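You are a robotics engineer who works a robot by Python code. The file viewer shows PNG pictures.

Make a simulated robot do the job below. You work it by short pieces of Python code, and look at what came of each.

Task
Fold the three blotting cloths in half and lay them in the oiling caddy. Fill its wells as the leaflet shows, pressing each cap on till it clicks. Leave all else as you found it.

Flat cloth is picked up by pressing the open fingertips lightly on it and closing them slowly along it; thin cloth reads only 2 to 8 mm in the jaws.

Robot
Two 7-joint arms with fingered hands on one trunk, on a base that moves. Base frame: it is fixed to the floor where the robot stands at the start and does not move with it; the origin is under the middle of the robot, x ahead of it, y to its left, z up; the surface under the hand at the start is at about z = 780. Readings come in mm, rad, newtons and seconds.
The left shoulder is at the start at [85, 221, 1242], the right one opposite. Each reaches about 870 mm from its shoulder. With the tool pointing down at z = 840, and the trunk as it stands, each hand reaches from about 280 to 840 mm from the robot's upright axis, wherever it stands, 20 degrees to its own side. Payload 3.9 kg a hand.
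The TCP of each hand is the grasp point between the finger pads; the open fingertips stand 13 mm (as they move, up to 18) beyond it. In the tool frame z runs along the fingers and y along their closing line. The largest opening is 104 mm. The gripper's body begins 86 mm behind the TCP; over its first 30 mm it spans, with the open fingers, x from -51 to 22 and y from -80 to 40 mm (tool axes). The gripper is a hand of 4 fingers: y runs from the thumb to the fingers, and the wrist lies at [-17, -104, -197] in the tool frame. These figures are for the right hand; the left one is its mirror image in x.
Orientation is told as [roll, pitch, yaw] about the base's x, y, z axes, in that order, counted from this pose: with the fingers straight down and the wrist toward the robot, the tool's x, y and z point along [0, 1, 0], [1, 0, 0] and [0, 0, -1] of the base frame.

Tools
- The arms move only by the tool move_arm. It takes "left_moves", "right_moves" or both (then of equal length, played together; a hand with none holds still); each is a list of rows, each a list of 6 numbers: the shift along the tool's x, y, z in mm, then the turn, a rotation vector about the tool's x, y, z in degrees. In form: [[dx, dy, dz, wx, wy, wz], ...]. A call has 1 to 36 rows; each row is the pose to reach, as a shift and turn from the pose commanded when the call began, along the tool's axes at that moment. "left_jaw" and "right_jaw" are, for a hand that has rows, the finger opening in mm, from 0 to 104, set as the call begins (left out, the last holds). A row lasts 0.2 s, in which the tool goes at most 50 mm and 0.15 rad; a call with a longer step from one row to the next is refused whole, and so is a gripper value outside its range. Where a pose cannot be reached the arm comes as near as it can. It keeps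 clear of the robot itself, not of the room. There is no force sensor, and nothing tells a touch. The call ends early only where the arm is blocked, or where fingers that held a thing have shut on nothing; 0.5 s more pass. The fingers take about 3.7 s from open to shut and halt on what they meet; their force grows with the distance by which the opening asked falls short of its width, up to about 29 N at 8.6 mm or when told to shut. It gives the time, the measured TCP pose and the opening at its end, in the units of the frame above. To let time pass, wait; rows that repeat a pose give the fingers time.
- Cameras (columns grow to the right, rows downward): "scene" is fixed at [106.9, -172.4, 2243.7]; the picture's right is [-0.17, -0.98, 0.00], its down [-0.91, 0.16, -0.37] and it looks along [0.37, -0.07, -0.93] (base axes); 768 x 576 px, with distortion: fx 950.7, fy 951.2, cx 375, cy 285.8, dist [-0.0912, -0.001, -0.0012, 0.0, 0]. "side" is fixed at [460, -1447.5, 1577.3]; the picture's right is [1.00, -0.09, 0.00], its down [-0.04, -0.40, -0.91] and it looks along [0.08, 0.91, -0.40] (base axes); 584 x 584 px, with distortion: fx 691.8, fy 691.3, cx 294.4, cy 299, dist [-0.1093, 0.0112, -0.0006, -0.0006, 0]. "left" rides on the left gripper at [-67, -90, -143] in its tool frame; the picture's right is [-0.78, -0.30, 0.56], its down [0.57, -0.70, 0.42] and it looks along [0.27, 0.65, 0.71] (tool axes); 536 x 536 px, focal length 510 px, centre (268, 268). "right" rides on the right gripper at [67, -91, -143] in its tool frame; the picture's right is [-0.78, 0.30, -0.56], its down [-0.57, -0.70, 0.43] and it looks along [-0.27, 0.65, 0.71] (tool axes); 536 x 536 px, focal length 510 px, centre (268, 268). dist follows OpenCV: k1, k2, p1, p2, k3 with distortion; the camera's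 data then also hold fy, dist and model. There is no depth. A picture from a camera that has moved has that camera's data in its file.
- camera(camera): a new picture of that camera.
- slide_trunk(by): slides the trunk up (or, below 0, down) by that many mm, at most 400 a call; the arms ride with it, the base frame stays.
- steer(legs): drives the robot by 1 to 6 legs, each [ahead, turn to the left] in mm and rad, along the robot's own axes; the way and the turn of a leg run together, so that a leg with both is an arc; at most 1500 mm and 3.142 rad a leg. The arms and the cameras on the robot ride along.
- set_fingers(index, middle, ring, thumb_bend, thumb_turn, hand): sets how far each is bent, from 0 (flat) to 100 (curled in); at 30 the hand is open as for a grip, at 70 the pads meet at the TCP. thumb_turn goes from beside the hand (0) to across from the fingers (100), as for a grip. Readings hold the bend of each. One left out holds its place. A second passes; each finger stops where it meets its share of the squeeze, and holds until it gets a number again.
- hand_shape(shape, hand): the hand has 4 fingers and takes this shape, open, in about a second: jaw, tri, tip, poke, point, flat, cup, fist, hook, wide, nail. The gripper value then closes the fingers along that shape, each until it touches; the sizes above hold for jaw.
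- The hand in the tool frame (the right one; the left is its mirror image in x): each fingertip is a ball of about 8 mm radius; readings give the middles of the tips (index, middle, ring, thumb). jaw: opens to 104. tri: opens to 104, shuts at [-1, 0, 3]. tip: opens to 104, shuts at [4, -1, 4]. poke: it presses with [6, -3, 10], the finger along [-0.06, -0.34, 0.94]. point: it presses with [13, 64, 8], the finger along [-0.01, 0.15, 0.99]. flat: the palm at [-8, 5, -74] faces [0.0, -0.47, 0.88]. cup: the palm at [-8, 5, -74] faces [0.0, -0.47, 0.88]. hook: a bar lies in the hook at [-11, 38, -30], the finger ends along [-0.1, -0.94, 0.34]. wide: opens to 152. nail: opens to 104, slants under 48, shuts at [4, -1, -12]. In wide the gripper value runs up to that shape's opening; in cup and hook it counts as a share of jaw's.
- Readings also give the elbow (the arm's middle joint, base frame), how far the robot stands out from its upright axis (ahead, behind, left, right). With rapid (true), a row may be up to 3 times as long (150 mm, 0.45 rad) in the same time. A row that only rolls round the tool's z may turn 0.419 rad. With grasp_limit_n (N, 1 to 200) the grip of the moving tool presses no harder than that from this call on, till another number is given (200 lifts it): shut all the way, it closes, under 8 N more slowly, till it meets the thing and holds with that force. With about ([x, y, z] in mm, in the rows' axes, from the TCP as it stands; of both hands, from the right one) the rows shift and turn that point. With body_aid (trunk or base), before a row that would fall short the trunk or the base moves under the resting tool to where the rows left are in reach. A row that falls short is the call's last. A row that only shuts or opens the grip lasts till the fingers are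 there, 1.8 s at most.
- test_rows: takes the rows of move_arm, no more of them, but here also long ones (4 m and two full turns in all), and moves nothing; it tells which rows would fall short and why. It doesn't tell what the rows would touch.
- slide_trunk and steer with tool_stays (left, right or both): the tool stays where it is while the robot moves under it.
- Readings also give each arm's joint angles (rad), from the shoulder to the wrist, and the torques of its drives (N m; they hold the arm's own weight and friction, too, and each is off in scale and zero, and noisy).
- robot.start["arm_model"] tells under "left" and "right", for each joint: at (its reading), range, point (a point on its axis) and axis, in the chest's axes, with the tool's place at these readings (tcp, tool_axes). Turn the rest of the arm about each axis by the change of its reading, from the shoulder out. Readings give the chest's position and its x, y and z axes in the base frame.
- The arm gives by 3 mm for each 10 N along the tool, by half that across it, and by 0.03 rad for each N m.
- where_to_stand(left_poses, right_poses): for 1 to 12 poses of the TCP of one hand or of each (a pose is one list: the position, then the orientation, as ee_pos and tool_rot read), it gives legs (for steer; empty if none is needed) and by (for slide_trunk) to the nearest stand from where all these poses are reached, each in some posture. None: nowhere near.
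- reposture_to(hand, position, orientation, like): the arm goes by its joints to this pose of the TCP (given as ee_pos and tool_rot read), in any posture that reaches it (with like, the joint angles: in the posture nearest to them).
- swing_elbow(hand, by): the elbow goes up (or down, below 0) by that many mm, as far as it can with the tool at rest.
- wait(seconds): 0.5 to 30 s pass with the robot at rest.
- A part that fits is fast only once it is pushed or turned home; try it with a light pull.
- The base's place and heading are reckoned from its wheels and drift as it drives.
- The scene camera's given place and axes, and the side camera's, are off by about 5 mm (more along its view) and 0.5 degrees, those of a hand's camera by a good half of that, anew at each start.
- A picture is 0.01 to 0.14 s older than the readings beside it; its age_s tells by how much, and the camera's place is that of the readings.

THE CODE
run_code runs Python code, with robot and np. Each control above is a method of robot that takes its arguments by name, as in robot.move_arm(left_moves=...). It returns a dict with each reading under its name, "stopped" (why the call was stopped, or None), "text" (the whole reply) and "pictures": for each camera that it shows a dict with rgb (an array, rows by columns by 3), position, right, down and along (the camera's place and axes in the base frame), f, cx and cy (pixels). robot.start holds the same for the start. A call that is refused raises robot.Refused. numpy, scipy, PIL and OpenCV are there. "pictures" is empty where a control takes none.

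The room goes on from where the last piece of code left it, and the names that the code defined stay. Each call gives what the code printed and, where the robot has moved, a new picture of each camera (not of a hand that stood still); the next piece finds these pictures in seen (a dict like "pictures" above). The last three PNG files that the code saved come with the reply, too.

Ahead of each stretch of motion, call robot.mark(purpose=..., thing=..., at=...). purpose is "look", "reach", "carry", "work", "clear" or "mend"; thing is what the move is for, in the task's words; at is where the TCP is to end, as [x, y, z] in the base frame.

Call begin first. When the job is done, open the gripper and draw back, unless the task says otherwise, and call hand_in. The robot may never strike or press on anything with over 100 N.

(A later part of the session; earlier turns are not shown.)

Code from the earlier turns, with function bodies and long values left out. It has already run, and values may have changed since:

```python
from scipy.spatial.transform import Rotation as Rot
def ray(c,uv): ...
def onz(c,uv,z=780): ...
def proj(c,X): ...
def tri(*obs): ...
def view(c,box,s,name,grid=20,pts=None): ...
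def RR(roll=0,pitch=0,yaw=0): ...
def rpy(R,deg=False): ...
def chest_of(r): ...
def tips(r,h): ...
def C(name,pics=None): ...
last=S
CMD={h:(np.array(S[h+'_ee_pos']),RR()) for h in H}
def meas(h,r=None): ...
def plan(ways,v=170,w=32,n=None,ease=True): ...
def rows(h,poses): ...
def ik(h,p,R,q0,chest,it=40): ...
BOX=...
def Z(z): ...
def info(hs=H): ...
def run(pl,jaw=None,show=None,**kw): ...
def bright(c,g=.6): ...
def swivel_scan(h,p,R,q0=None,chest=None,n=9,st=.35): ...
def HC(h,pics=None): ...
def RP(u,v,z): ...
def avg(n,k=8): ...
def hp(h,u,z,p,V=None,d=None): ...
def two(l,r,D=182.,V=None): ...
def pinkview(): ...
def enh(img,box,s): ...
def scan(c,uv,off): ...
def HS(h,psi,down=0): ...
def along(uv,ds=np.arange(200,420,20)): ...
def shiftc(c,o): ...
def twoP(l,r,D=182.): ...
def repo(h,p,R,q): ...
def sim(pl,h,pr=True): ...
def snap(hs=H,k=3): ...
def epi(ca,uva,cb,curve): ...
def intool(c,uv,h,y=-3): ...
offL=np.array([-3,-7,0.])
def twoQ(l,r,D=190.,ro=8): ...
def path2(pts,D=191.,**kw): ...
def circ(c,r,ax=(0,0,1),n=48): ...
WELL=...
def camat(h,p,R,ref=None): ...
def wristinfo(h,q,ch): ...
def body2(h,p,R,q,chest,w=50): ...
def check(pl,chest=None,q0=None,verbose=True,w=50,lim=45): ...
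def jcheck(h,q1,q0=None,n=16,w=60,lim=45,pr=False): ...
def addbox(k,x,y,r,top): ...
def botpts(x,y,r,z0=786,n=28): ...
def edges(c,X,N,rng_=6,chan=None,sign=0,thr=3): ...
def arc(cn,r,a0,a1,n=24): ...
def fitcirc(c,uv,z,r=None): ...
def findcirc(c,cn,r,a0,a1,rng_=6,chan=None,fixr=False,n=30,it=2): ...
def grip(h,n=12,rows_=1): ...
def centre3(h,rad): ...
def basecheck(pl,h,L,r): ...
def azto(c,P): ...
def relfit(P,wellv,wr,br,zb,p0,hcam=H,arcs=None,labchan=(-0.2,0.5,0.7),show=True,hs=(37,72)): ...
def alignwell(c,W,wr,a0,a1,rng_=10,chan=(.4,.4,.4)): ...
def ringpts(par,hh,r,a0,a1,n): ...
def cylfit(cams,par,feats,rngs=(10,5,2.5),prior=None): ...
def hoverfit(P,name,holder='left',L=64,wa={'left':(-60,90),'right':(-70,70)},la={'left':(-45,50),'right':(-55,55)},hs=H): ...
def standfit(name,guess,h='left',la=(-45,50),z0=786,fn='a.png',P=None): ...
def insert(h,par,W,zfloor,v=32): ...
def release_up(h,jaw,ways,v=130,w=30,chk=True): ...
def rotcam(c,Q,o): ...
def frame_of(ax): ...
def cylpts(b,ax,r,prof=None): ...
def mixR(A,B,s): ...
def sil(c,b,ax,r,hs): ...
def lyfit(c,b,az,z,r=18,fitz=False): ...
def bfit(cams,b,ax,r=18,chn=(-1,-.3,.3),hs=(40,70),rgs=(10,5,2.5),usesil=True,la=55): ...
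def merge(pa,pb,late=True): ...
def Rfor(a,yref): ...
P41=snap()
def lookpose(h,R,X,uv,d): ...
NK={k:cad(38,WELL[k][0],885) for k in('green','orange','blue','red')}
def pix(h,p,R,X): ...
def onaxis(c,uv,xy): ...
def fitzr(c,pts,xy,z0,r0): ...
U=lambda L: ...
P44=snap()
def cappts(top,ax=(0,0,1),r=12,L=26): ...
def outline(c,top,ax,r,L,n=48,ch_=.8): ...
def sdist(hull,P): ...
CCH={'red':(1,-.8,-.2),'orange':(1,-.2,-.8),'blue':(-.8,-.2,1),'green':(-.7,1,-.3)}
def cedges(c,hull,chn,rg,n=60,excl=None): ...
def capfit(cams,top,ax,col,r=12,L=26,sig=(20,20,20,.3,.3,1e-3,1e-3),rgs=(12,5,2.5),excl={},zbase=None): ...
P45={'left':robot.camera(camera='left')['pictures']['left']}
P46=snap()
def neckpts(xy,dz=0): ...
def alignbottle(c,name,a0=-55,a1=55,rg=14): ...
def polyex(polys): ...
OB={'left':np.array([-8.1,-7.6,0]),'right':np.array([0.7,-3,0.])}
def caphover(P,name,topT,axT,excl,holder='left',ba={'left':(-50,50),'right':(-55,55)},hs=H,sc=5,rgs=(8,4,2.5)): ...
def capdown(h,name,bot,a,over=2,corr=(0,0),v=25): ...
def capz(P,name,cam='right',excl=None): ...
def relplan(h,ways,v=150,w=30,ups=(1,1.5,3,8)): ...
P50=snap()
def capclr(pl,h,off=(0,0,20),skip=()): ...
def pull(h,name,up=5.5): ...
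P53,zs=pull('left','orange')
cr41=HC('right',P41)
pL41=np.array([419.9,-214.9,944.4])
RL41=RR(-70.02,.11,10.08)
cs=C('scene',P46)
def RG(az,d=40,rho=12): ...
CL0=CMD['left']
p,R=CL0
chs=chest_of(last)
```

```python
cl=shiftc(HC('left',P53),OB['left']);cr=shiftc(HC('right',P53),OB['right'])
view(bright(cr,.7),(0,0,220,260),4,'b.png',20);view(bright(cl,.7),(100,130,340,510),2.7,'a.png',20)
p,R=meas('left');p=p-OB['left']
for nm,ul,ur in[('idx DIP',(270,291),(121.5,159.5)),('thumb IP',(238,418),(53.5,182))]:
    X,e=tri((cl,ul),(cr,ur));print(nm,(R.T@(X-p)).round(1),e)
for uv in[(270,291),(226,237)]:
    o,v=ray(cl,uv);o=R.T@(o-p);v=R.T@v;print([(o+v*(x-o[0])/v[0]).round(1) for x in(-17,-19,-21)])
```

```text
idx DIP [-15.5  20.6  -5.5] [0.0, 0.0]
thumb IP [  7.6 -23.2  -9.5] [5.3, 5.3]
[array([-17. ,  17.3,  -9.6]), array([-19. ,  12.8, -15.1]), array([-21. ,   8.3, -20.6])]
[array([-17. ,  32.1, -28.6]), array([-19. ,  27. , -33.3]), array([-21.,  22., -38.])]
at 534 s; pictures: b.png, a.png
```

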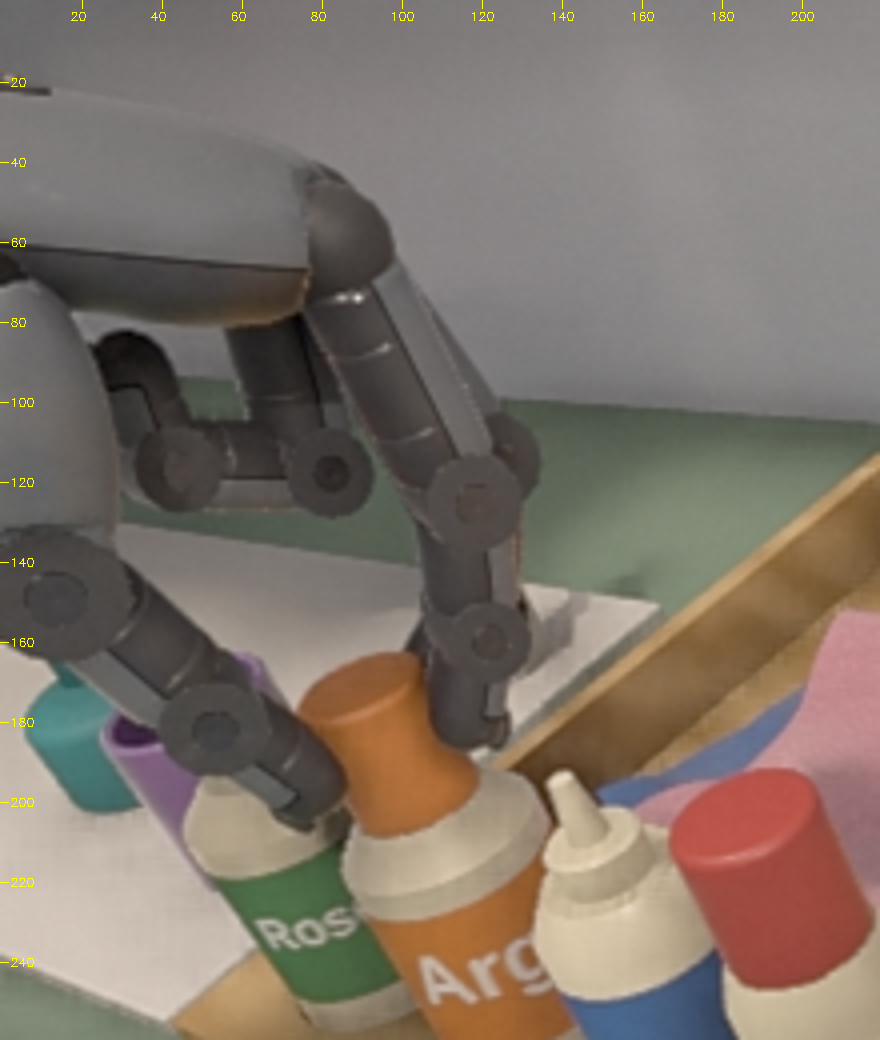

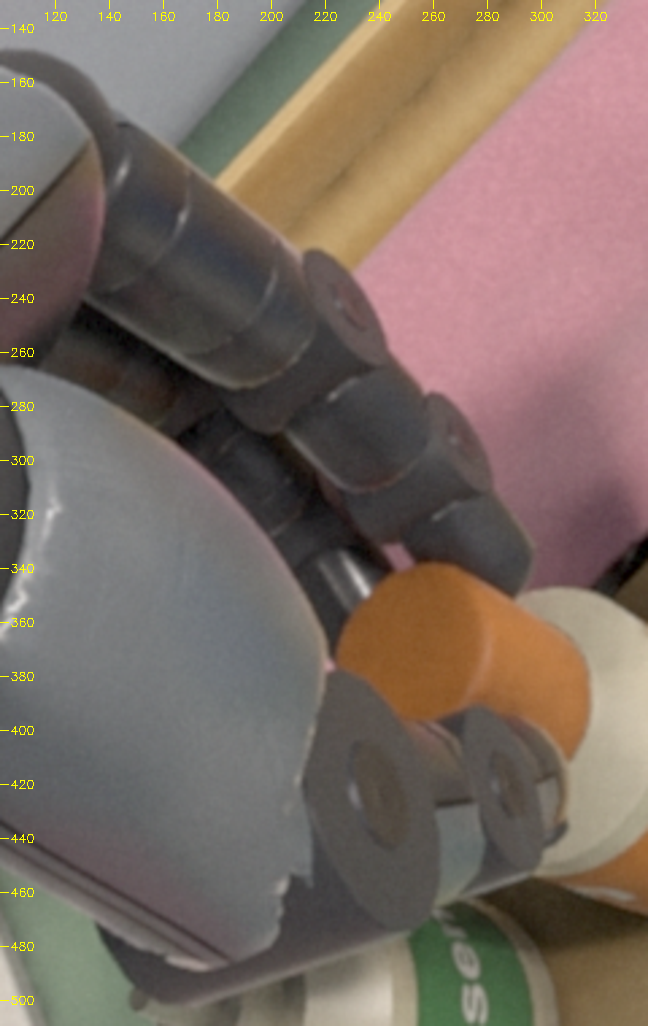

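```python
J={}
for nm,ul,ur in[('DIP',(269,291),(121.5,159.5)),('PIP',(228,241),(118,125)),('IP',(288,419),(53.5,182)),('MP',(238,423),(13.5,149))]:
    X,e=tri((cl,ul),(cr,ur));J[nm]=R.T@(X-p);print(nm,J[nm].round(1),e)
o,v=ray(cr,(84,56));o=R.T@(o-p);v=R.T@v;print('MCP',o+v*(-12-o[0])/v[0])
def seg(a,b,r0,r1,n=6): return [(*(np.array(a)+(np.array(b)-np.array(a))*s),r0+(r1-r0)*s) for s in np.linspace(0,1,n)]
def handL(op=0):
    e=np.array([0,op/2,0]);tip=np.array([-8,13,4.3])+e;D=J['DIP']+[8,0,0]+e*.8;Pp=J['PIP']+[9,0,0]+e*.55;M=np.array([-12,30,-70.])
    tt=np.array([0,-18.4,2.5])-e;I=J['IP']+[9,0,0]-e*.8;MP=J['MP']+[11,0,0]-e*.5
    return np.array(seg(tip,D,8.5,10.5)+seg(D,Pp,10.5,11.5)+seg(Pp,M,11.5,12)+seg(tt,I,9,12)+seg(I,MP,12,15)+seg(MP,(0,-50,-85),15,24))
def dcyl(P,xy,r,top):
    dr=np.maximum(np.linalg.norm(P[:,:2]-xy,axis=1)-r,0);dz=np.maximum(P[:,2]-top,0);return np.hypot(dr,dz)
for nm in('green','blue'):
  for ps in(10,0,-15,-30,-45,-60,-75,-90):
    Rb=RR(42,0,ps);out=[]
    for op in(0,16):
        B=handL(op);P=np.r_[NK[nm][:2],890]+B[:,:3]@Rb.T
        out.append({k:round(float(min((dcyl(P,NK[k][:2],12,900)-B[:,3]).min(),(dcyl(P,NK[k][:2],WELL[k][1]-1,869)-B[:,3]).min()))) for k in NK if k!=nm and abs(WELL[k][0]-WELL[nm][0])<70})
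    q,e,pts=ik('left',np.r_[NK[nm][:2]+[-5,-8],890],Rb,[0.9,0.1,-1.4,1.2,0,-1.5,.9],chs,80)
    print(nm,ps,out,round(e,1),q.round(1),pts[3].round())
```

```text
DIP [-15.2  20.8  -5.4] [0.1, 0.1]
PIP [-17.5  29.1 -29.6] [0.2, 0.2]
IP [ -7.7 -28.5 -12.4] [0.6, 0.6]
MP [-10.8 -39.3 -45.9] [0.8, 0.8]
MCP [-12.    30.31 -78.47]
green 10 [{'orange': 19}, {'orange': 21}] 0.0 [ 1.  -0.2 -1.2  0.7  0.1 -1.9  1.3] [ 303.    6. 1126.]
green 0 [{'orange': 23}, {'orange': 25}] 0.1 [ 0.9 -0.1 -1.2  0.9  0.1 -1.9  1.2] [ 316.   39. 1107.]
green -15 [{'orange': 13}, {'orange': 14}] 0.2 [ 0.8  0.  -1.3  1.2  0.  -1.8  1.1] [ 332.   82. 1094.]
green -30 [{'orange': 5}, {'orange': 5}] 0.0 [ 0.8  0.2 -1.4  1.4 -0.  -1.7  0.9] [ 347.  123. 1092.]
green -45 [{'orange': 1}, {'orange': 0}] 0.0 [ 0.8  0.3 -1.4  1.6 -0.1 -1.5  0.8] [ 361.  163. 1097.]
green -60 [{'orange': 0}, {'orange': -3}] 0.1 [ 0.8  0.5 -1.5  1.7 -0.1 -1.3  0.7] [ 373.  202. 1110.]
green -75 [{'orange': 6}, {'orange': 2}] 0.0 [ 0.8  0.6 -1.5  1.8 -0.1 -1.1  0.6] [ 382.  237. 1129.]
green -90 [{'orange': 14}, {'orange': 9}] 0.0 [ 0.9  0.7 -1.6  1.8 -0.1 -0.8  0.5] [ 389.  265. 1152.]
blue 10 [{'orange': 32, 'red': 15}, {'orange': 32, 'red': 17}] 164.9 [ 1.3 -0.4 -2.2  0.1  1.4 -1.7  1.3] [ 285.  -41. 1174.]
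blue 0 [{'orange': 34, 'red': 19}, {'orange': 35, 'red': 21}] 143.5 [ 1.3 -0.4 -2.2  0.2  1.4 -1.6  1.3] [ 286.  -41. 1174.]
blue -15 [{'orange': 31, 'red': 9}, {'orange': 33, 'red': 11}] 26.9 [ 1.4 -0.4 -2.1  0.6  1.1 -1.5  1.3] [ 288.  -50. 1194.]
blue -30 [{'orange': 27, 'red': 1}, {'orange': 27, 'red': 2}] 0.1 [ 1.  -0.3 -1.4  0.7  0.1 -1.5  1. ] [ 292.   -7. 1131.]
blue -45 [{'orange': 23, 'red': -4}, {'orange': 21, 'red': -5}] 0.1 [ 1.  -0.1 -1.5  1.1  0.  -1.4  0.9] [ 327.   43. 1116.]
blue -60 [{'orange': 20, 'red': -5}, {'orange': 16, 'red': -8}] 0.2 [ 0.9  0.1 -1.5  1.3 -0.  -1.3  0.7] [ 353.   85. 1114.]
blue -75 [{'orange': 13, 'red': 0}, {'orange': 9, 'red': -4}] 0.0 [ 1.   0.2 -1.5  1.4 -0.  -1.1  0.6] [ 373.  122. 1121.]
blue -90 [{'orange': 7, 'red': 8}, {'orange': 2, 'red': 3}] 0.0 [ 1.   0.4 -1.6  1.5 -0.  -0.8  0.5] [ 390.  153. 1137.]
at 534 s; pictures: none, as the robot has not moved
```

```python
gc=np.array([486,71,792.])+offL
Rg=RG(-11,42,10);g=gc+[-4,0,6];preG=g-Rg[:,2]*52
qG=ik('left',preG,Rg,[-0.3,0.25,-0.75,1.6,-1.15,-1.5,2.8],chs,80)[0];print(preG.round(),qG.round(2))
p,R=CMD['left'];pd=np.r_[p[:2],zs+.1]
CMD['left']=(pd,R)
pl=relplan('left',[(pd+[0,3,30],R),(pd+[-30,25,42],mixR(R,Rg,.08))],v=150,w=30)
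o=check(pl,w=40);CMD['left']=(p,R)
jcheck('left',qG,o['left'],w=40)
print(ik('left',g,Rg,qG,chs)[0].round(2))
```

```text
[440.  65. 832.] [-0.32  0.2  -0.79  1.64 -1.19 -1.55  2.83]
left N 7 ikerr 0.2 jm 0.5 q [0.66, 0.36, -1.14, 1.8, 0.09, -1.5, 1.43] elb [ 340.  188. 1075.] ezmax 1092 {'w_or': (4, 0, 9), 'w_gr': (31, 0, 11), 'wn_gr': (34, 0, 15), 'w_bl': (20, 0, 9), 'wn_bl': (27, 0, 9), 'wn_or': (7, 0, 9)}
arm-arm (189, 0)
left q1 [-0.32, 0.2, -0.79, 1.64, -1.19, -1.55, 2.83] elb [  69.  247. 1006.] arm-arm 215 {'table': (37, 15, 11), 'caddy': (35, 8, 11), 'cup': (27, 9, 9), 'w_or': (32, 2, 9), 'w_gr': (6, 5, 9), 'wn_gr': (0, 3, 10), 'wn_or': (18, 1, 9)}
[[485.0, -209.0, 937.0], [501.0, -174.0, 909.0], [508.0, -124.0, 882.0], [501.0, -63.0, 857.0], [479.0, 3.0, 840.0], [440.0, 65.0, 832.0]]
[-0.21  0.16 -0.73  1.46 -1.15 -1.48  2.89]
at 534 s; pictures: none, as the robot has not moved
```

```python
CMD['left']=(pd,R)
plA=relplan('left',[(pd+[0,3,30],R),(np.array([440,-130,928.]),mixR(R,Rg,.25))],v=170,w=32)
o=check(plA,w=40);jcheck('left',qG,o['left'],w=40)
plB=relplan('left',[(pd+[0,3,30],R),(np.array([440,-100,920.]),mixR(R,Rg,.4)),(preG,Rg),(g,Rg)],v=170,w=32)
check(plB,w=40)
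CMD['left']=(p,R)
print(robot.test_rows(left_moves=rows('left',plB['left']))['text'][:900])
```

```text
left N 9 ikerr 0.1 jm 0.38 q [0.41, 0.5, -1.21, 2.05, -0.26, -1.63, 1.73] elb [ 290.  256. 1047.] ezmax 1090 {'w_or': (4, 0, 9), 'w_gr': (31, 0, 11), 'wn_gr': (22, 6, 10), 'w_bl': (20, 0, 9), 'wn_bl': (27, 0, 9), 'wn_or': (7, 0, 9)}
arm-arm (189, 0)
left q1 [-0.32, 0.2, -0.79, 1.64, -1.19, -1.55, 2.83] elb [  69.  247. 1006.] arm-arm 272 {'table': (37, 15, 11)}
[[440.0, -130.0, 928.0], [461.0, -109.0, 914.0], [474.0, -76.0, 896.0], [477.0, -32.0, 875.0], [465.0, 17.0, 853.0], [440.0, 65.0, 832.0]]
left N 23 ikerr 0.1 jm 0.01 q [-0.05, 0.35, -0.97, 1.49, -0.88, -1.67, 3.0] elb [ 156.  265. 1005.] ezmax 1089 {'table': (2, 22, 11), 'w_or': (4, 0, 9), 'w_gr': (31, 0, 11), 'wn_gr': (18, 7, 10), 'w_bl': (20, 0, 9), 'wn_bl': (27, 0, 9), 'wn_or': (7, 0, 9)}
arm-arm (189, 0)
every row is in reach
left fingertips at the last pose, as now bent (base frame): [[489.0, 74.0, 803.0], [478.0, 79.0, 790.0], [410.0, 70.0, 818.0], [477.0, 47.0, 794.0]]
at 534 s; pictures: scene, side
```

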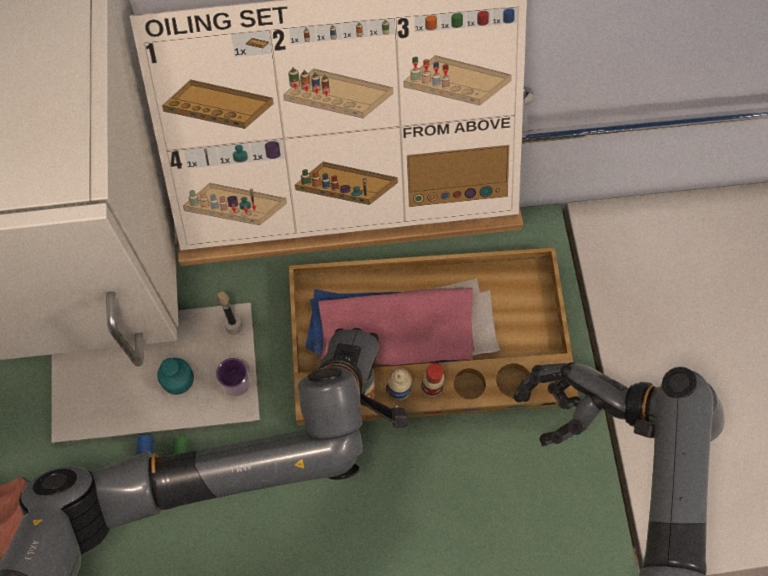

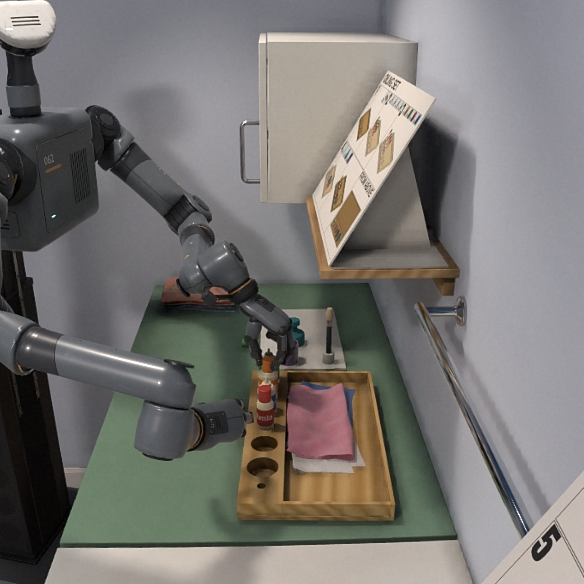

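```python
robot.mark(purpose='work',thing='orange cap',at=[float(x) for x in pd])
r=run({'left':[(pd+Z(2),R),(pd,R)]},show=[]);print(meas('left')[0])
robot.mark(purpose='clear',thing='orange cap',at=[440.,-130.,928.])
r=run(plA,jaw=38)
robot.mark(purpose='reach',thing='green cap',at=[float(x) for x in g])
r=repo('left',preG,Rg,qG)
P54=snap();c=HC('left',P54);info(['left'])
aG=np.array([np.cos(np.radians(-11)),np.sin(np.radians(-11)),0])
view(bright(c,.7),(200,240,480,500),3.6,'a.png',20,proj(c,cappts(gc-aG*12.75,-aG,12,25.5)))
```

```text
[ 515.1 -234.   895.6]
t=537.3 left [ 439.2 -129.1  928. ] [-10.2   -8.42   2.92] w 38.1 err [-0.8  0.9 -0. ] 0.12 elb [290.2, 256.9, 1048.0]
t=539.4 left [439.7  65.4 832.2] [-48.01  -9.91  78.78] w 38.1 err [-0.21 -0.04 -0.07] 0.24 elb [63.0, 244.1, 1007.1]
[-0.337, 0.182, -0.773, 1.639, -1.216, -1.531, 2.82]
left [[-9.2, 27.0, 3.5], [10.7, 26.8, 4.3], [30.2, -6.9, -53.4], [-0.5, -27.4, 3.3]] [55.0, 55.0, 95.0, 55.0, 100.0] tq [2.88, -4.41, -0.87, 8.07, -1.26, -0.35, -0.13]
at 539 s; pictures: scene, left, side, a.png
```

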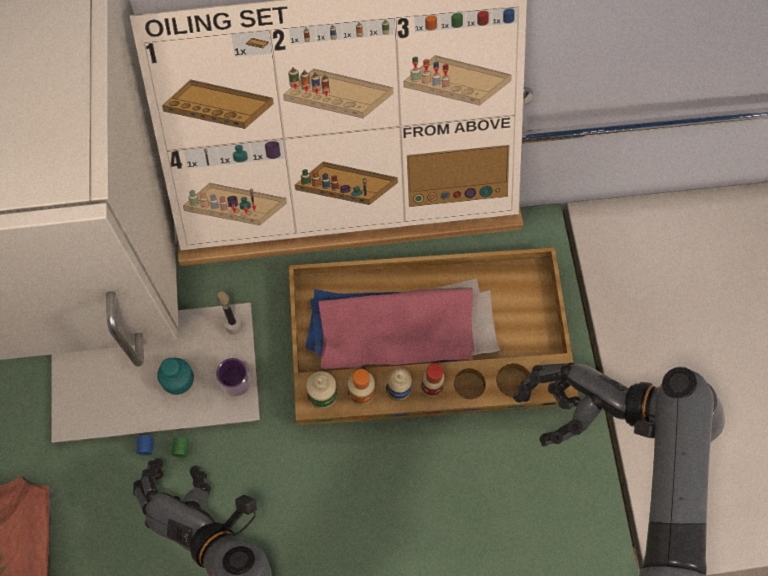

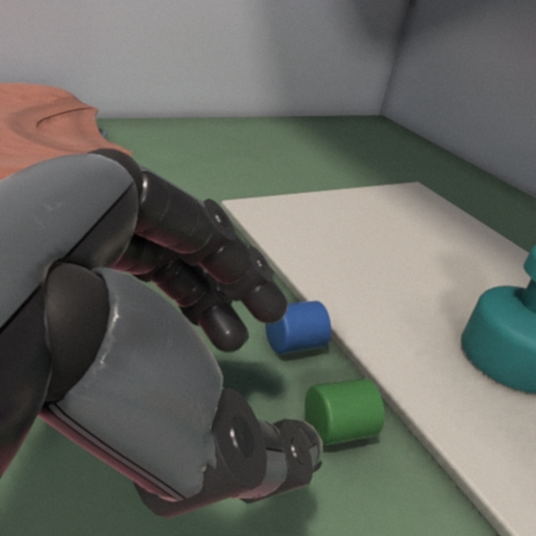

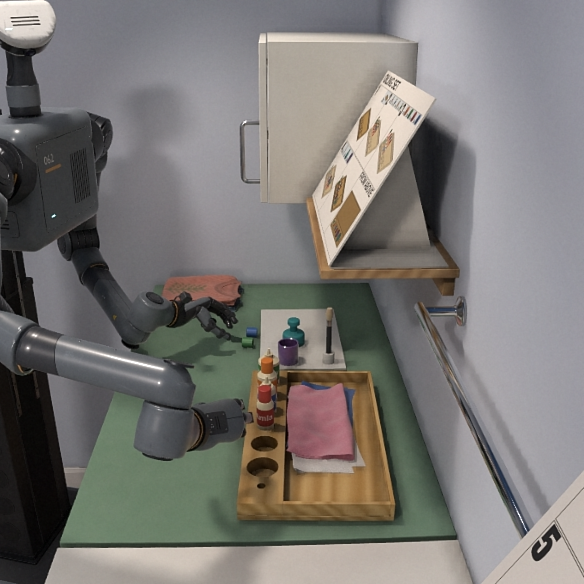

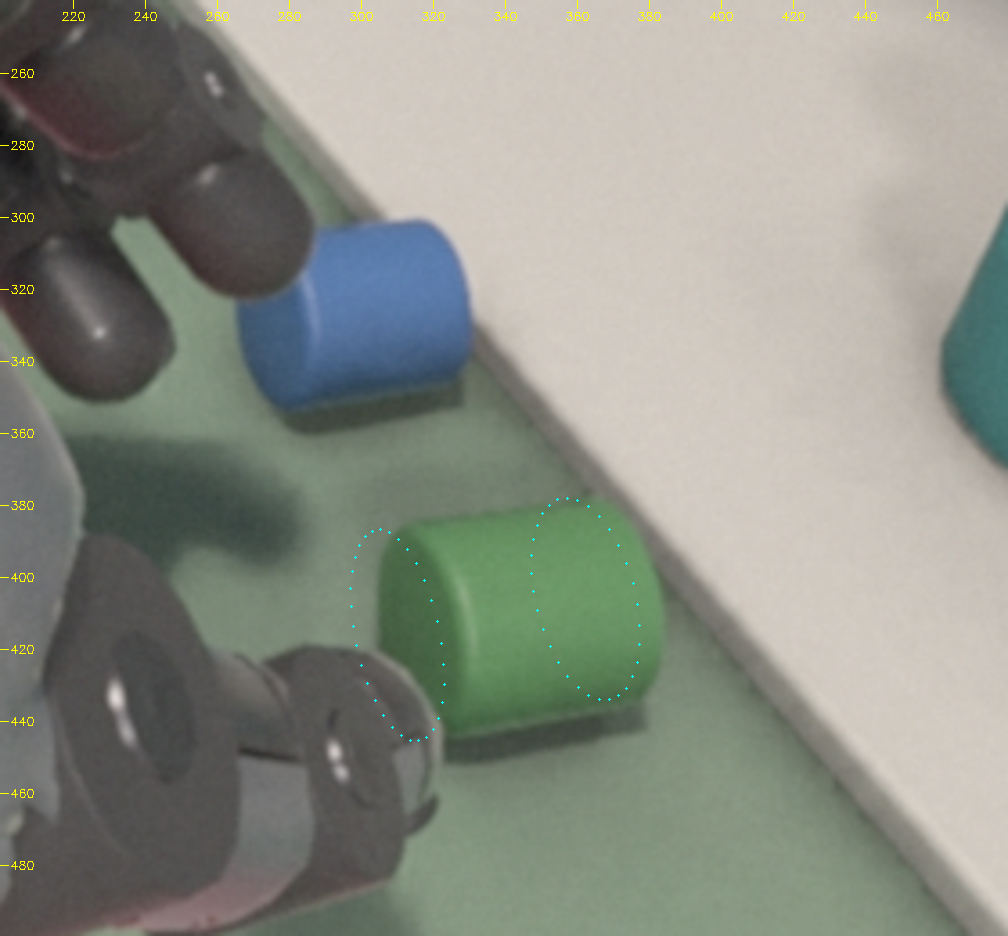

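```python
exG={'l':polyex([[(295,416),(315,420),(326,436),(326,460),(295,460)]])}
exB={'l':polyex([[(260,295),(290,295),(288,315),(275,326),(260,326)]])}
out={}
for nm,cc,az,ex,chn in[('green',gc+[3,0,0],-11,exG,(-.4,1,-.75)),('blue',np.array([498,126,792.])+offL+[3,0,0],-6,exB,'blue')]:
    a=np.array([np.cos(np.radians(az)),np.sin(np.radians(az)),0])
    for sz,sr in((.01,2),(5,.01)):
        t,ax,r_,L_,res,Es=capfit({'l':c},cc-a*12.75,-a,chn,12,25.5,sig=(20,20,sz,.3,.001,sr,1 if sr>1 else .3),excl=ex)
        print(nm,t.round(1),round(np.degrees(np.arctan2(-ax[1],-ax[0])),1),round(r_,2),round(L_,2),res)
        if sz<1: out[nm]=(t,ax,Es['l'][:,:2],r_,L_)
view(bright(c,.7),(240,280,420,470),5,'a.png',20,np.vstack([v[2] for v in out.values()]+[proj(c,cappts(v[0],v[1],v[3],v[4])) for v in out.values()]))
```

```text
green [473.4  65.7 792. ] -12.7 12.07 25.57 {'l': 0.26}
green [472.9  65.3 792.7] -12.7 12.0 25.49 {'l': 0.25}
blue [485.4 118.4 792. ] -8.7 11.95 25.5 {'l': 0.27}
blue [485.5 118.5 792. ] -8.9 12.0 25.5 {'l': 0.25}
at 539 s; pictures: a.png
```

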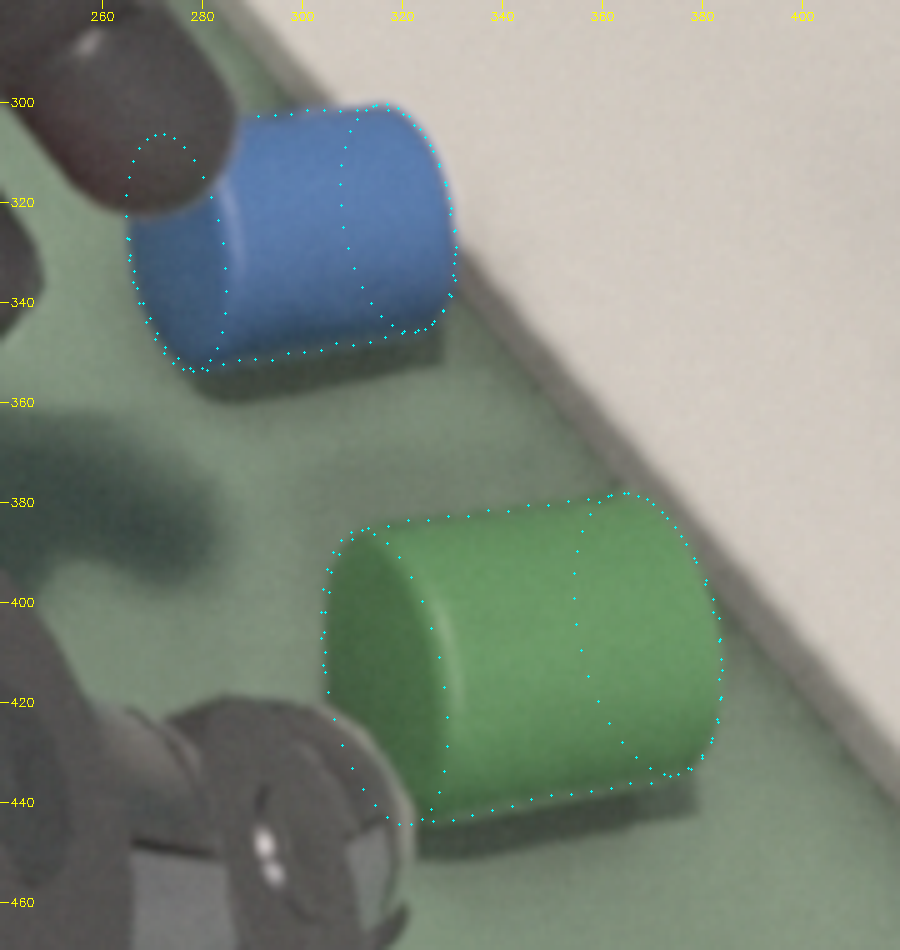

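```python
def lygoal(t,az,d=42,rho=10,s=8.5):
    a=np.array([np.cos(np.radians(az)),np.sin(np.radians(az)),0]);n=np.array([-a[1],a[0],0])
    return np.r_[t[:2],798]+a*s+n*0.3,RG(az,d,rho),a
g,Rg,aG=lygoal(np.array([473.3,65.6,792]),-12.5)
robot.mark(purpose='reach',thing='green cap',at=[float(x) for x in g])
pl=plan({'left':[(g-Rg[:,2]*24,Rg),(g,Rg)]},v=60,w=20);check(pl,w=38)
run(pl)
print(tips(last,'left').round(1))
r=grip('left',20);print(tips(last,'left').round(1))
P55={'left':robot.camera(camera='left')['pictures']['left']}
view(bright(HC('left',P55),.7),(180,280,380,480),4.5,'a.png',20,proj(HC('left',P55),cappts(np.array([473.3,65.6,792]),-aG,12,25.5)))
```

```text
left N 7 ikerr 0.0 jm 0.13 q [-0.22, 0.16, -0.72, 1.46, -1.17, -1.44, 2.87] elb [ 96. 232. 999.] ezmax 1006 {'table': (2, 6, 11)}
arm-arm (329, 0)
t=541.2 left [480.5  64.3 799.4] [-48.07  -9.91  77.58] w 38.1 err [-1.16  0.25  1.4 ] 0.13 elb [95.0, 233.1, 999.0]
[[494.6  87.6 808.5]
 [482.7  92.8 793.3]
 [420.   68.3 811.2]
 [476.6  38.3 792.9]]
t=543.0 left [481.3  64.2 799.4] [-48.24 -10.08  77.58] w 12.4 err [-0.36  0.15  1.4 ] 0.26 elb [96.0, 233.0, 999.0]
left [[-7.5, 13.2, 5.2], [11.2, 13.4, 4.2], [30.4, -6.4, -58.0], [-0.4, -18.9, 2.5]] [66.0, 65.0, 98.0, 63.0, 100.0] tq [2.34, -3.37, -0.09, 6.6, -0.55, -0.3, -0.2]
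[[492.7  74.6 803.8]
 [480.3  79.9 790.8]
 [417.3  69.  814. ]
 [479.4  45.8 794.7]]
at 543 s; pictures: scene, left, side, a.png
```

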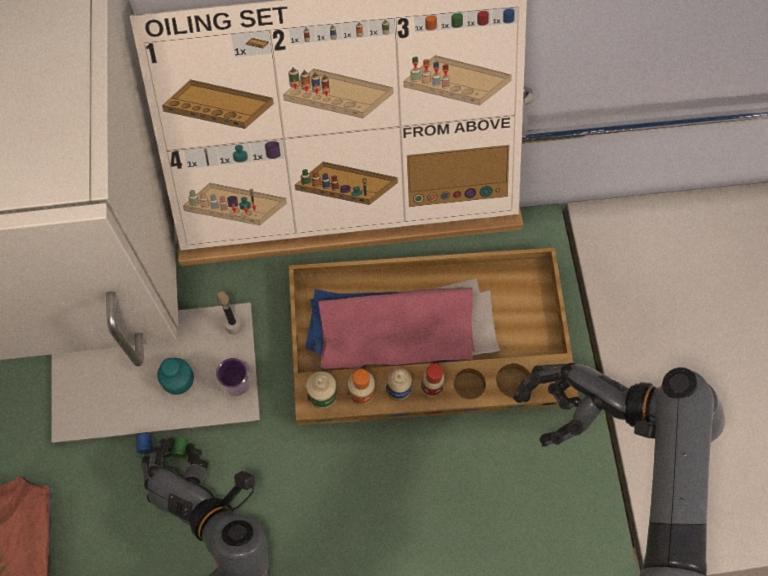

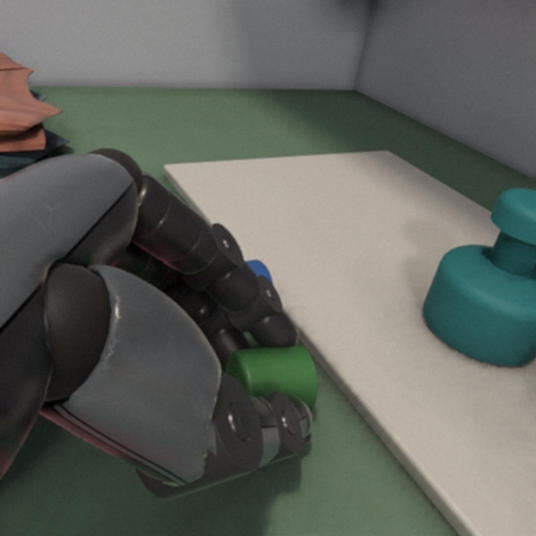

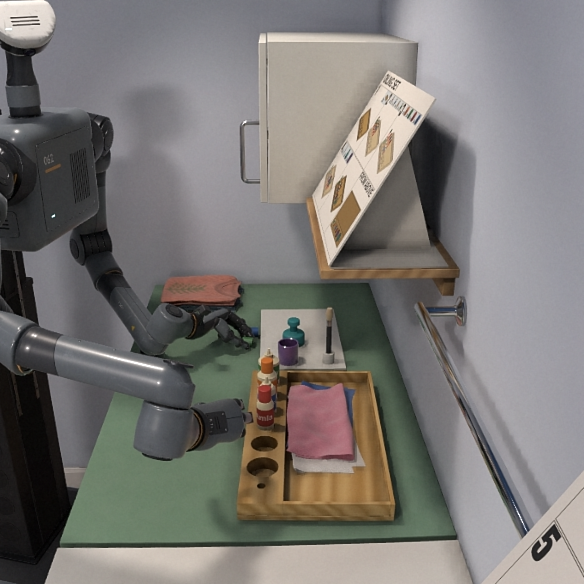

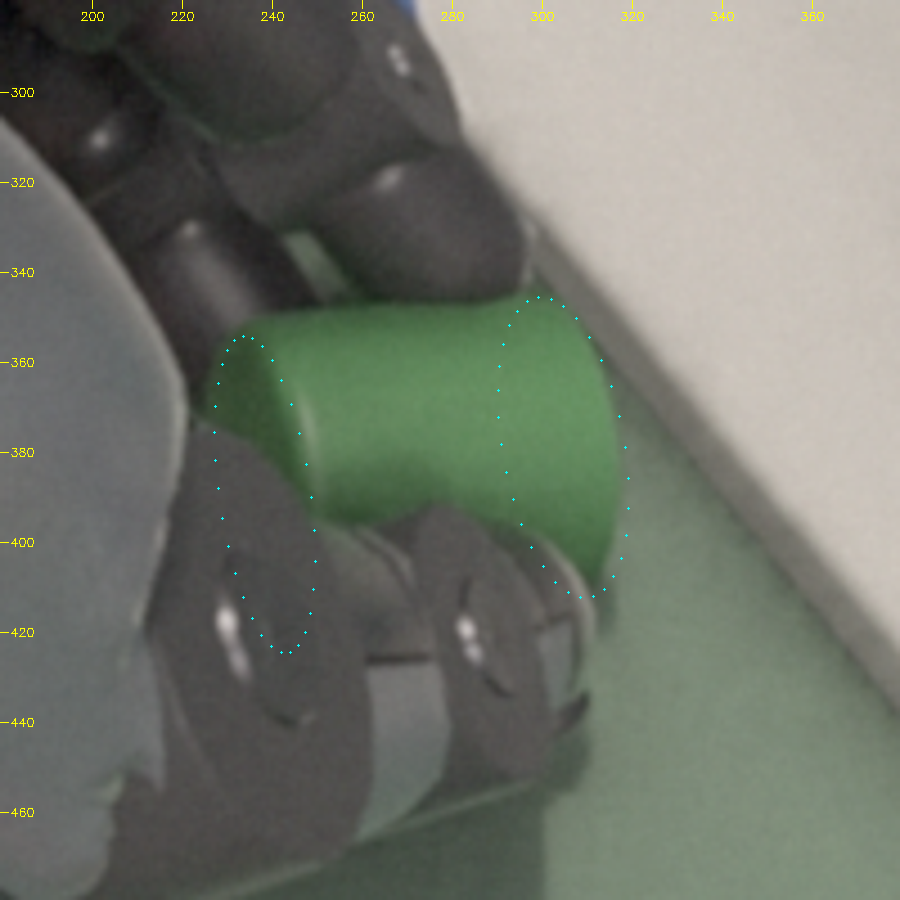

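```python
c=HC('left',P55)
EXT=[[(215,370),(238,378),(252,393),(280,387),(300,394),(314,407),(314,470),(215,470)]]
t,ax,r_,L_,res,Es=capfit({'l':c},np.array([473.3,66.5,792.3]),-aG,(-.4,1,-.75),12,25.5,sig=(5,5,.5,.2,.03,.05,.2),rgs=(8,4,2.5),excl={'l':polyex(EXT)})
p,R=meas('left');tT=R.T@(t-p);aT=R.T@ax;print(t.round(1),ax.round(3),res,tT.round(1),aT.round(3))
view(bright(c,.7),(180,280,380,480),4.5,'a.png',20,np.vstack([Es['l'][:,:2],proj(c,cappts(t,ax,12,25.5))]))
def upright(aT,R):
    a=R@aT;v=np.cross(a,[0,0,1.]);s=np.linalg.norm(v);return Rot.from_rotvec(v/s*np.arctan2(s,a[2])).as_matrix()@R
Rb=upright(aT,RR(42,0,-10));mT=tT-aT*25.5
hv=np.r_[NK['green'][:2]+[-4,-8],903]-Rb@mT;print(rpy(Rb,True).round(1),hv.round(1))
p0,R0c=CMD['left']
pl=plan({'left':[(p0+[-3,0,22],R0c),(np.array([455,-20,890.]),mixR(R0c,Rb,.35)),(hv+[-35,25,22],mixR(R0c,Rb,.88)),(hv+[-4,2,9],Rb),(hv,Rb)]},v=170,w=34)
check(pl,w=24);print(capclr(pl,'left',mT));q=sim(pl,'left',False)
print(robot.test_rows(left_moves=rows('left',pl['left']))['text'][:300])
```

```text
[472.9  67.  792.3] [-0.97  0.24  0.03] {'l': 0.33} [11.2 -0.3 -1.8] [ 0.65  0.03 -0.76]
[ 40.5  -1.6 -10. ] [ 520.  -177.3  919.9]
left N 20 ikerr 0.3 jm 0.13 q [0.57, -0.27, -0.79, 1.02, -0.69, -1.73, 0.78] elb [ 247.   40. 1062.] ezmax 1062 {'table': (14, 0, 10), 'w_or': (32, 19, 9), 'w_gr': (22, 19, 9), 'wn_gr': (13, 19, 9), 'wn_or': (27, 19, 9)}
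arm-arm (128, 19)
[(6, 'wn_gr'), (22, 'table'), (23, 'w_gr'), (47, 'w_or'), (49, 'wn_or')]
every row is in reach
left fingertips at the last pose, as now bent (base frame): [[533.0, -182.0, 911.0], [536.0, -169.0, 924.0], [509.0, -191.0, 984.0], [502.0, -172.0, 917.0]]
at 543 s; pictures: scene, side, a.png
```

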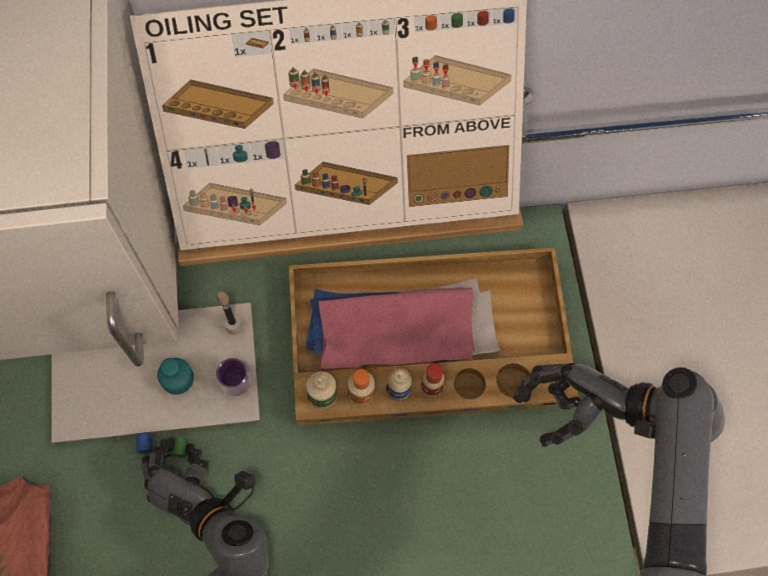

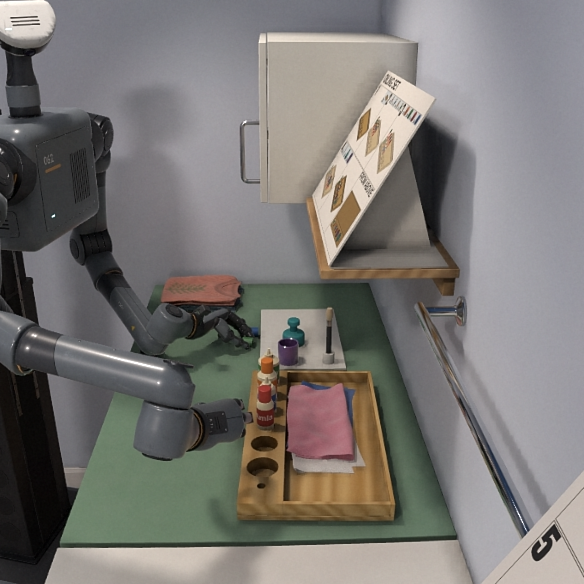

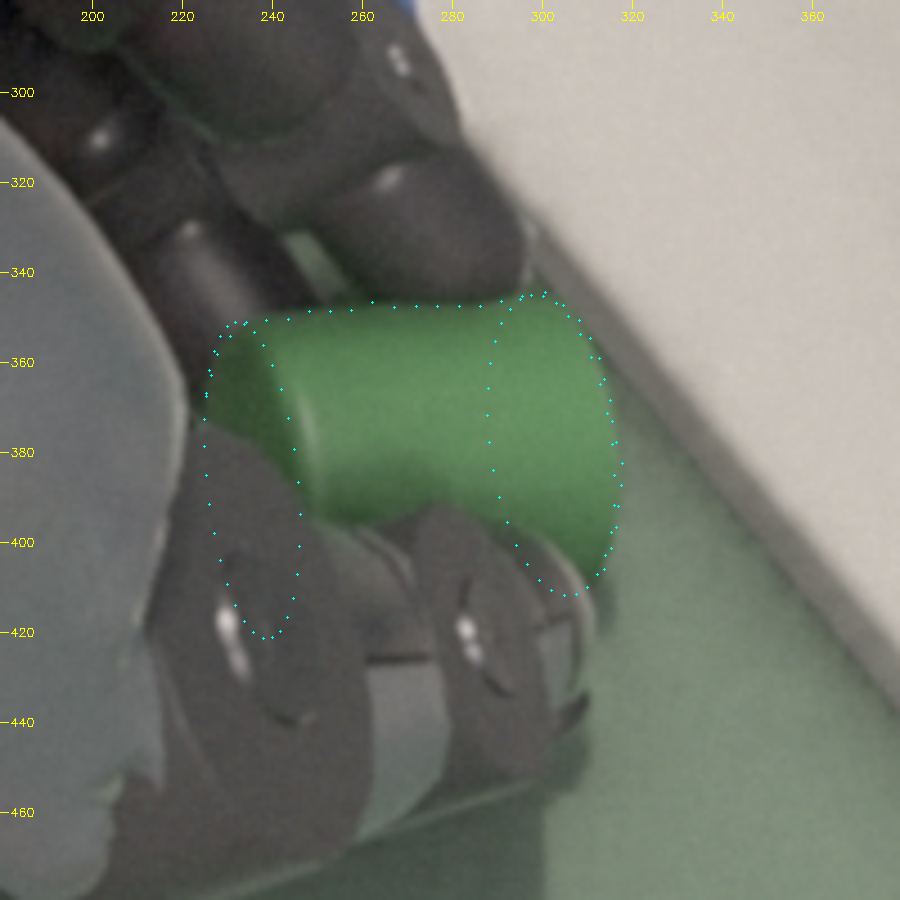

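```python
Rb=upright(aT,RR(42,0,-14));hv=np.r_[NK['green'][:2]+[-4,-8],904]-Rb@mT
pl=plan({'left':[(p0+[-3,0,22],R0c),(np.array([455,-20,890.]),mixR(R0c,Rb,.35)),(hv+[-35,25,22],mixR(R0c,Rb,.88)),(hv+[-4,2,9],Rb),(hv,Rb)]},v=170,w=34)
check(pl,w=24)
THING='green cap'
robot.mark(purpose='carry',thing=THING,at=[float(x) for x in hv-Z(30)])
r=run(pl);info(['left']);print(last['left_joint angles'])
P56=snap()
view(bright(HC('right',P56),.7),(0,80,160,270),5,'b.png',20)
view(bright(HC('left',P56),.7),(200,280,480,480),3.8,'a.png',20)
```

```text
left N 20 ikerr 0.2 jm 0.16 q [0.54, -0.24, -0.81, 1.09, -0.69, -1.7, 0.72] elb [ 244.   51. 1054.] ezmax 1054 {'table': (14, 0, 10), 'w_or': (32, 19, 9), 'w_gr': (23, 19, 9), 'wn_gr': (14, 19, 9), 'wn_or': (25, 19, 9)}
arm-arm (138, 19)
t=547.5 left [ 519.2 -177.   921.3] [ 40.51  -1.78 -13.98] w 12.4 err [-0.29  0.26  0.4 ] 0.18 elb [310.1, 76.0, 1079.2]
left [[-7.8, 11.8, 3.9], [11.2, 13.4, 4.2], [30.1, -5.0, -63.8], [-0.4, -18.9, 2.5]] [66.0, 65.0, 100.0, 62.0, 100.0] tq [13.14, -4.83, 4.27, 6.47, -1.49, -0.08, 0.01]
[0.752, -0.026, -1.138, 1.194, -0.22, -1.845, 0.941]
at 547 s; pictures: scene, left, side, b.png, a.png
```

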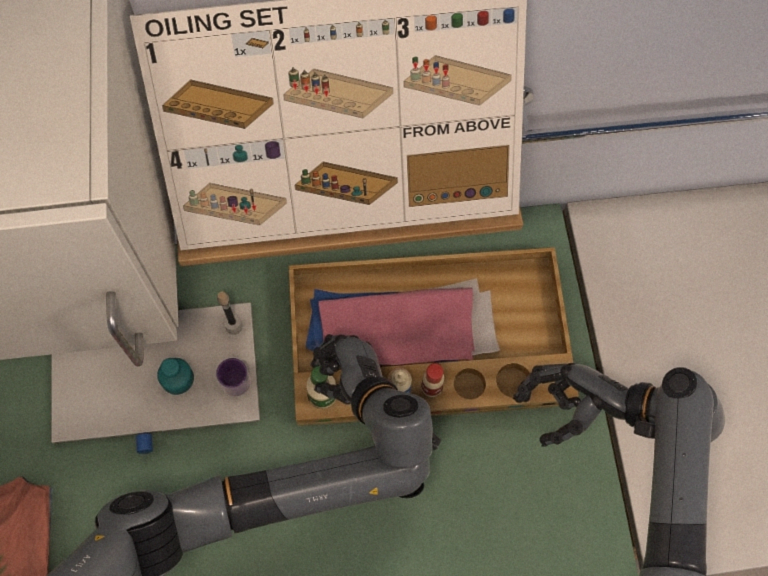

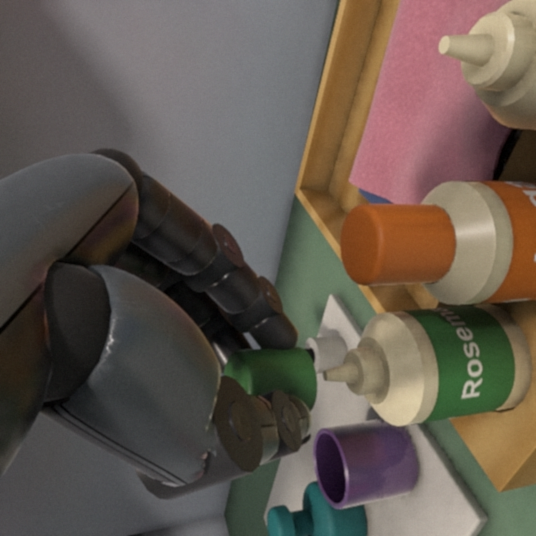

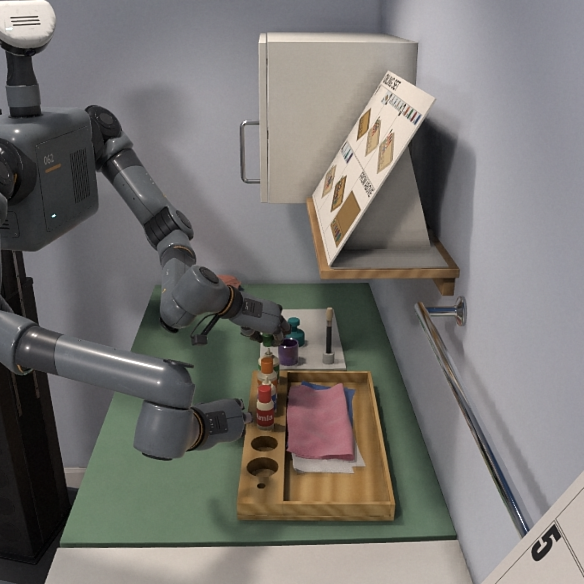

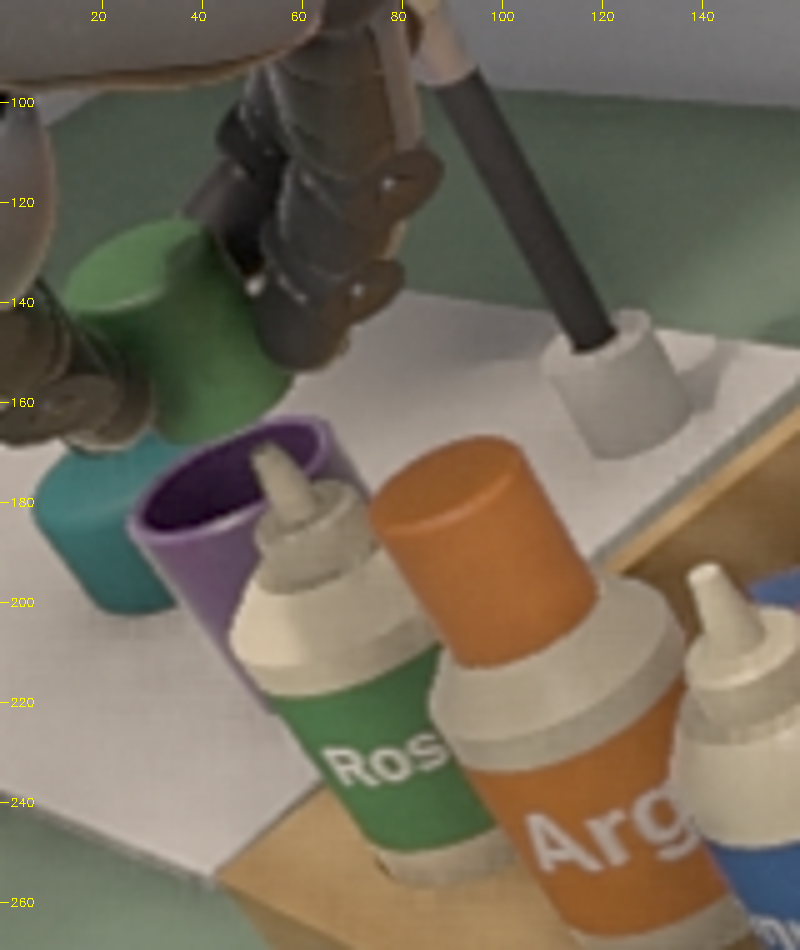

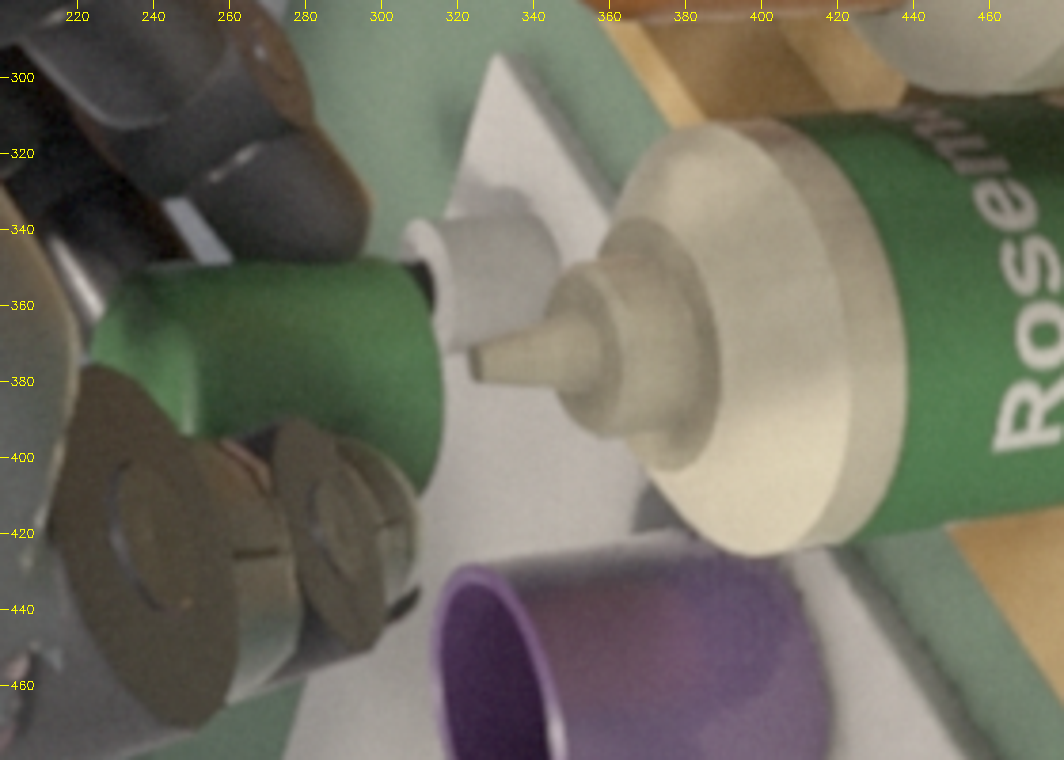

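```python
OB['left']=np.array([-4.,-8,0]);OB['right']=np.array([3,0.5,0])
CCH['green']=(-.5,1,-.55)
bot,a=caphover(P56,'green',tT,aT,{'left':EXT,'right':[[(0,136),(13,138),(32,156),(31,168),(0,170)],[(38,118),(60,118),(64,154),(52,154),(44,134)]]},ba={'left':(-50,50),'right':(-55,15)})
c=HC('left',P56)
b,ax,res,E=bfit({'l':c},np.r_[NK['green'][:2],786.5]+OB['left'],(0,0,1),r=22,chn=(-.6,-.1,-.4),hs=(42,76),rgs=(6,3,2))
print('bottle by size',(b+ax*88.5-np.r_[NK['green'][:2],875]).round(1),np.degrees(ax[:2]).round(1),res)
T=tips(last,'left')[[0,1,3]];print('tip distances from cap axis',[round(float(np.linalg.norm(np.cross(x-OB['left']-bot,a))),1) for x in T],[round(float((x-OB['left']-bot)@a),1) for x in T])
```

```text
left told-bottle [-4.5 -7.   0. ] e 0.13
right told-bottle [2.9 1.5 0. ] e 0.01
mouth-neck [-3.2 -0.7 29.2] tilt [ 1.3 -4. ] r,L 12.0 26.5 {'left': 0.32, 'right': 0.58} top in tool [ 9.9 -2.6 -4. ] ax [ 0.6   0.07 -0.8 ]
bottle by size [-4.7 -7.2  0.1] [1.1 1.3] [0.38 0.22 0.02 0.04]
tip distances from cap axis [18.1, 17.4, 16.1] [10.6, 21.9, 14.0]
at 547 s; pictures: a.png, b.png
```

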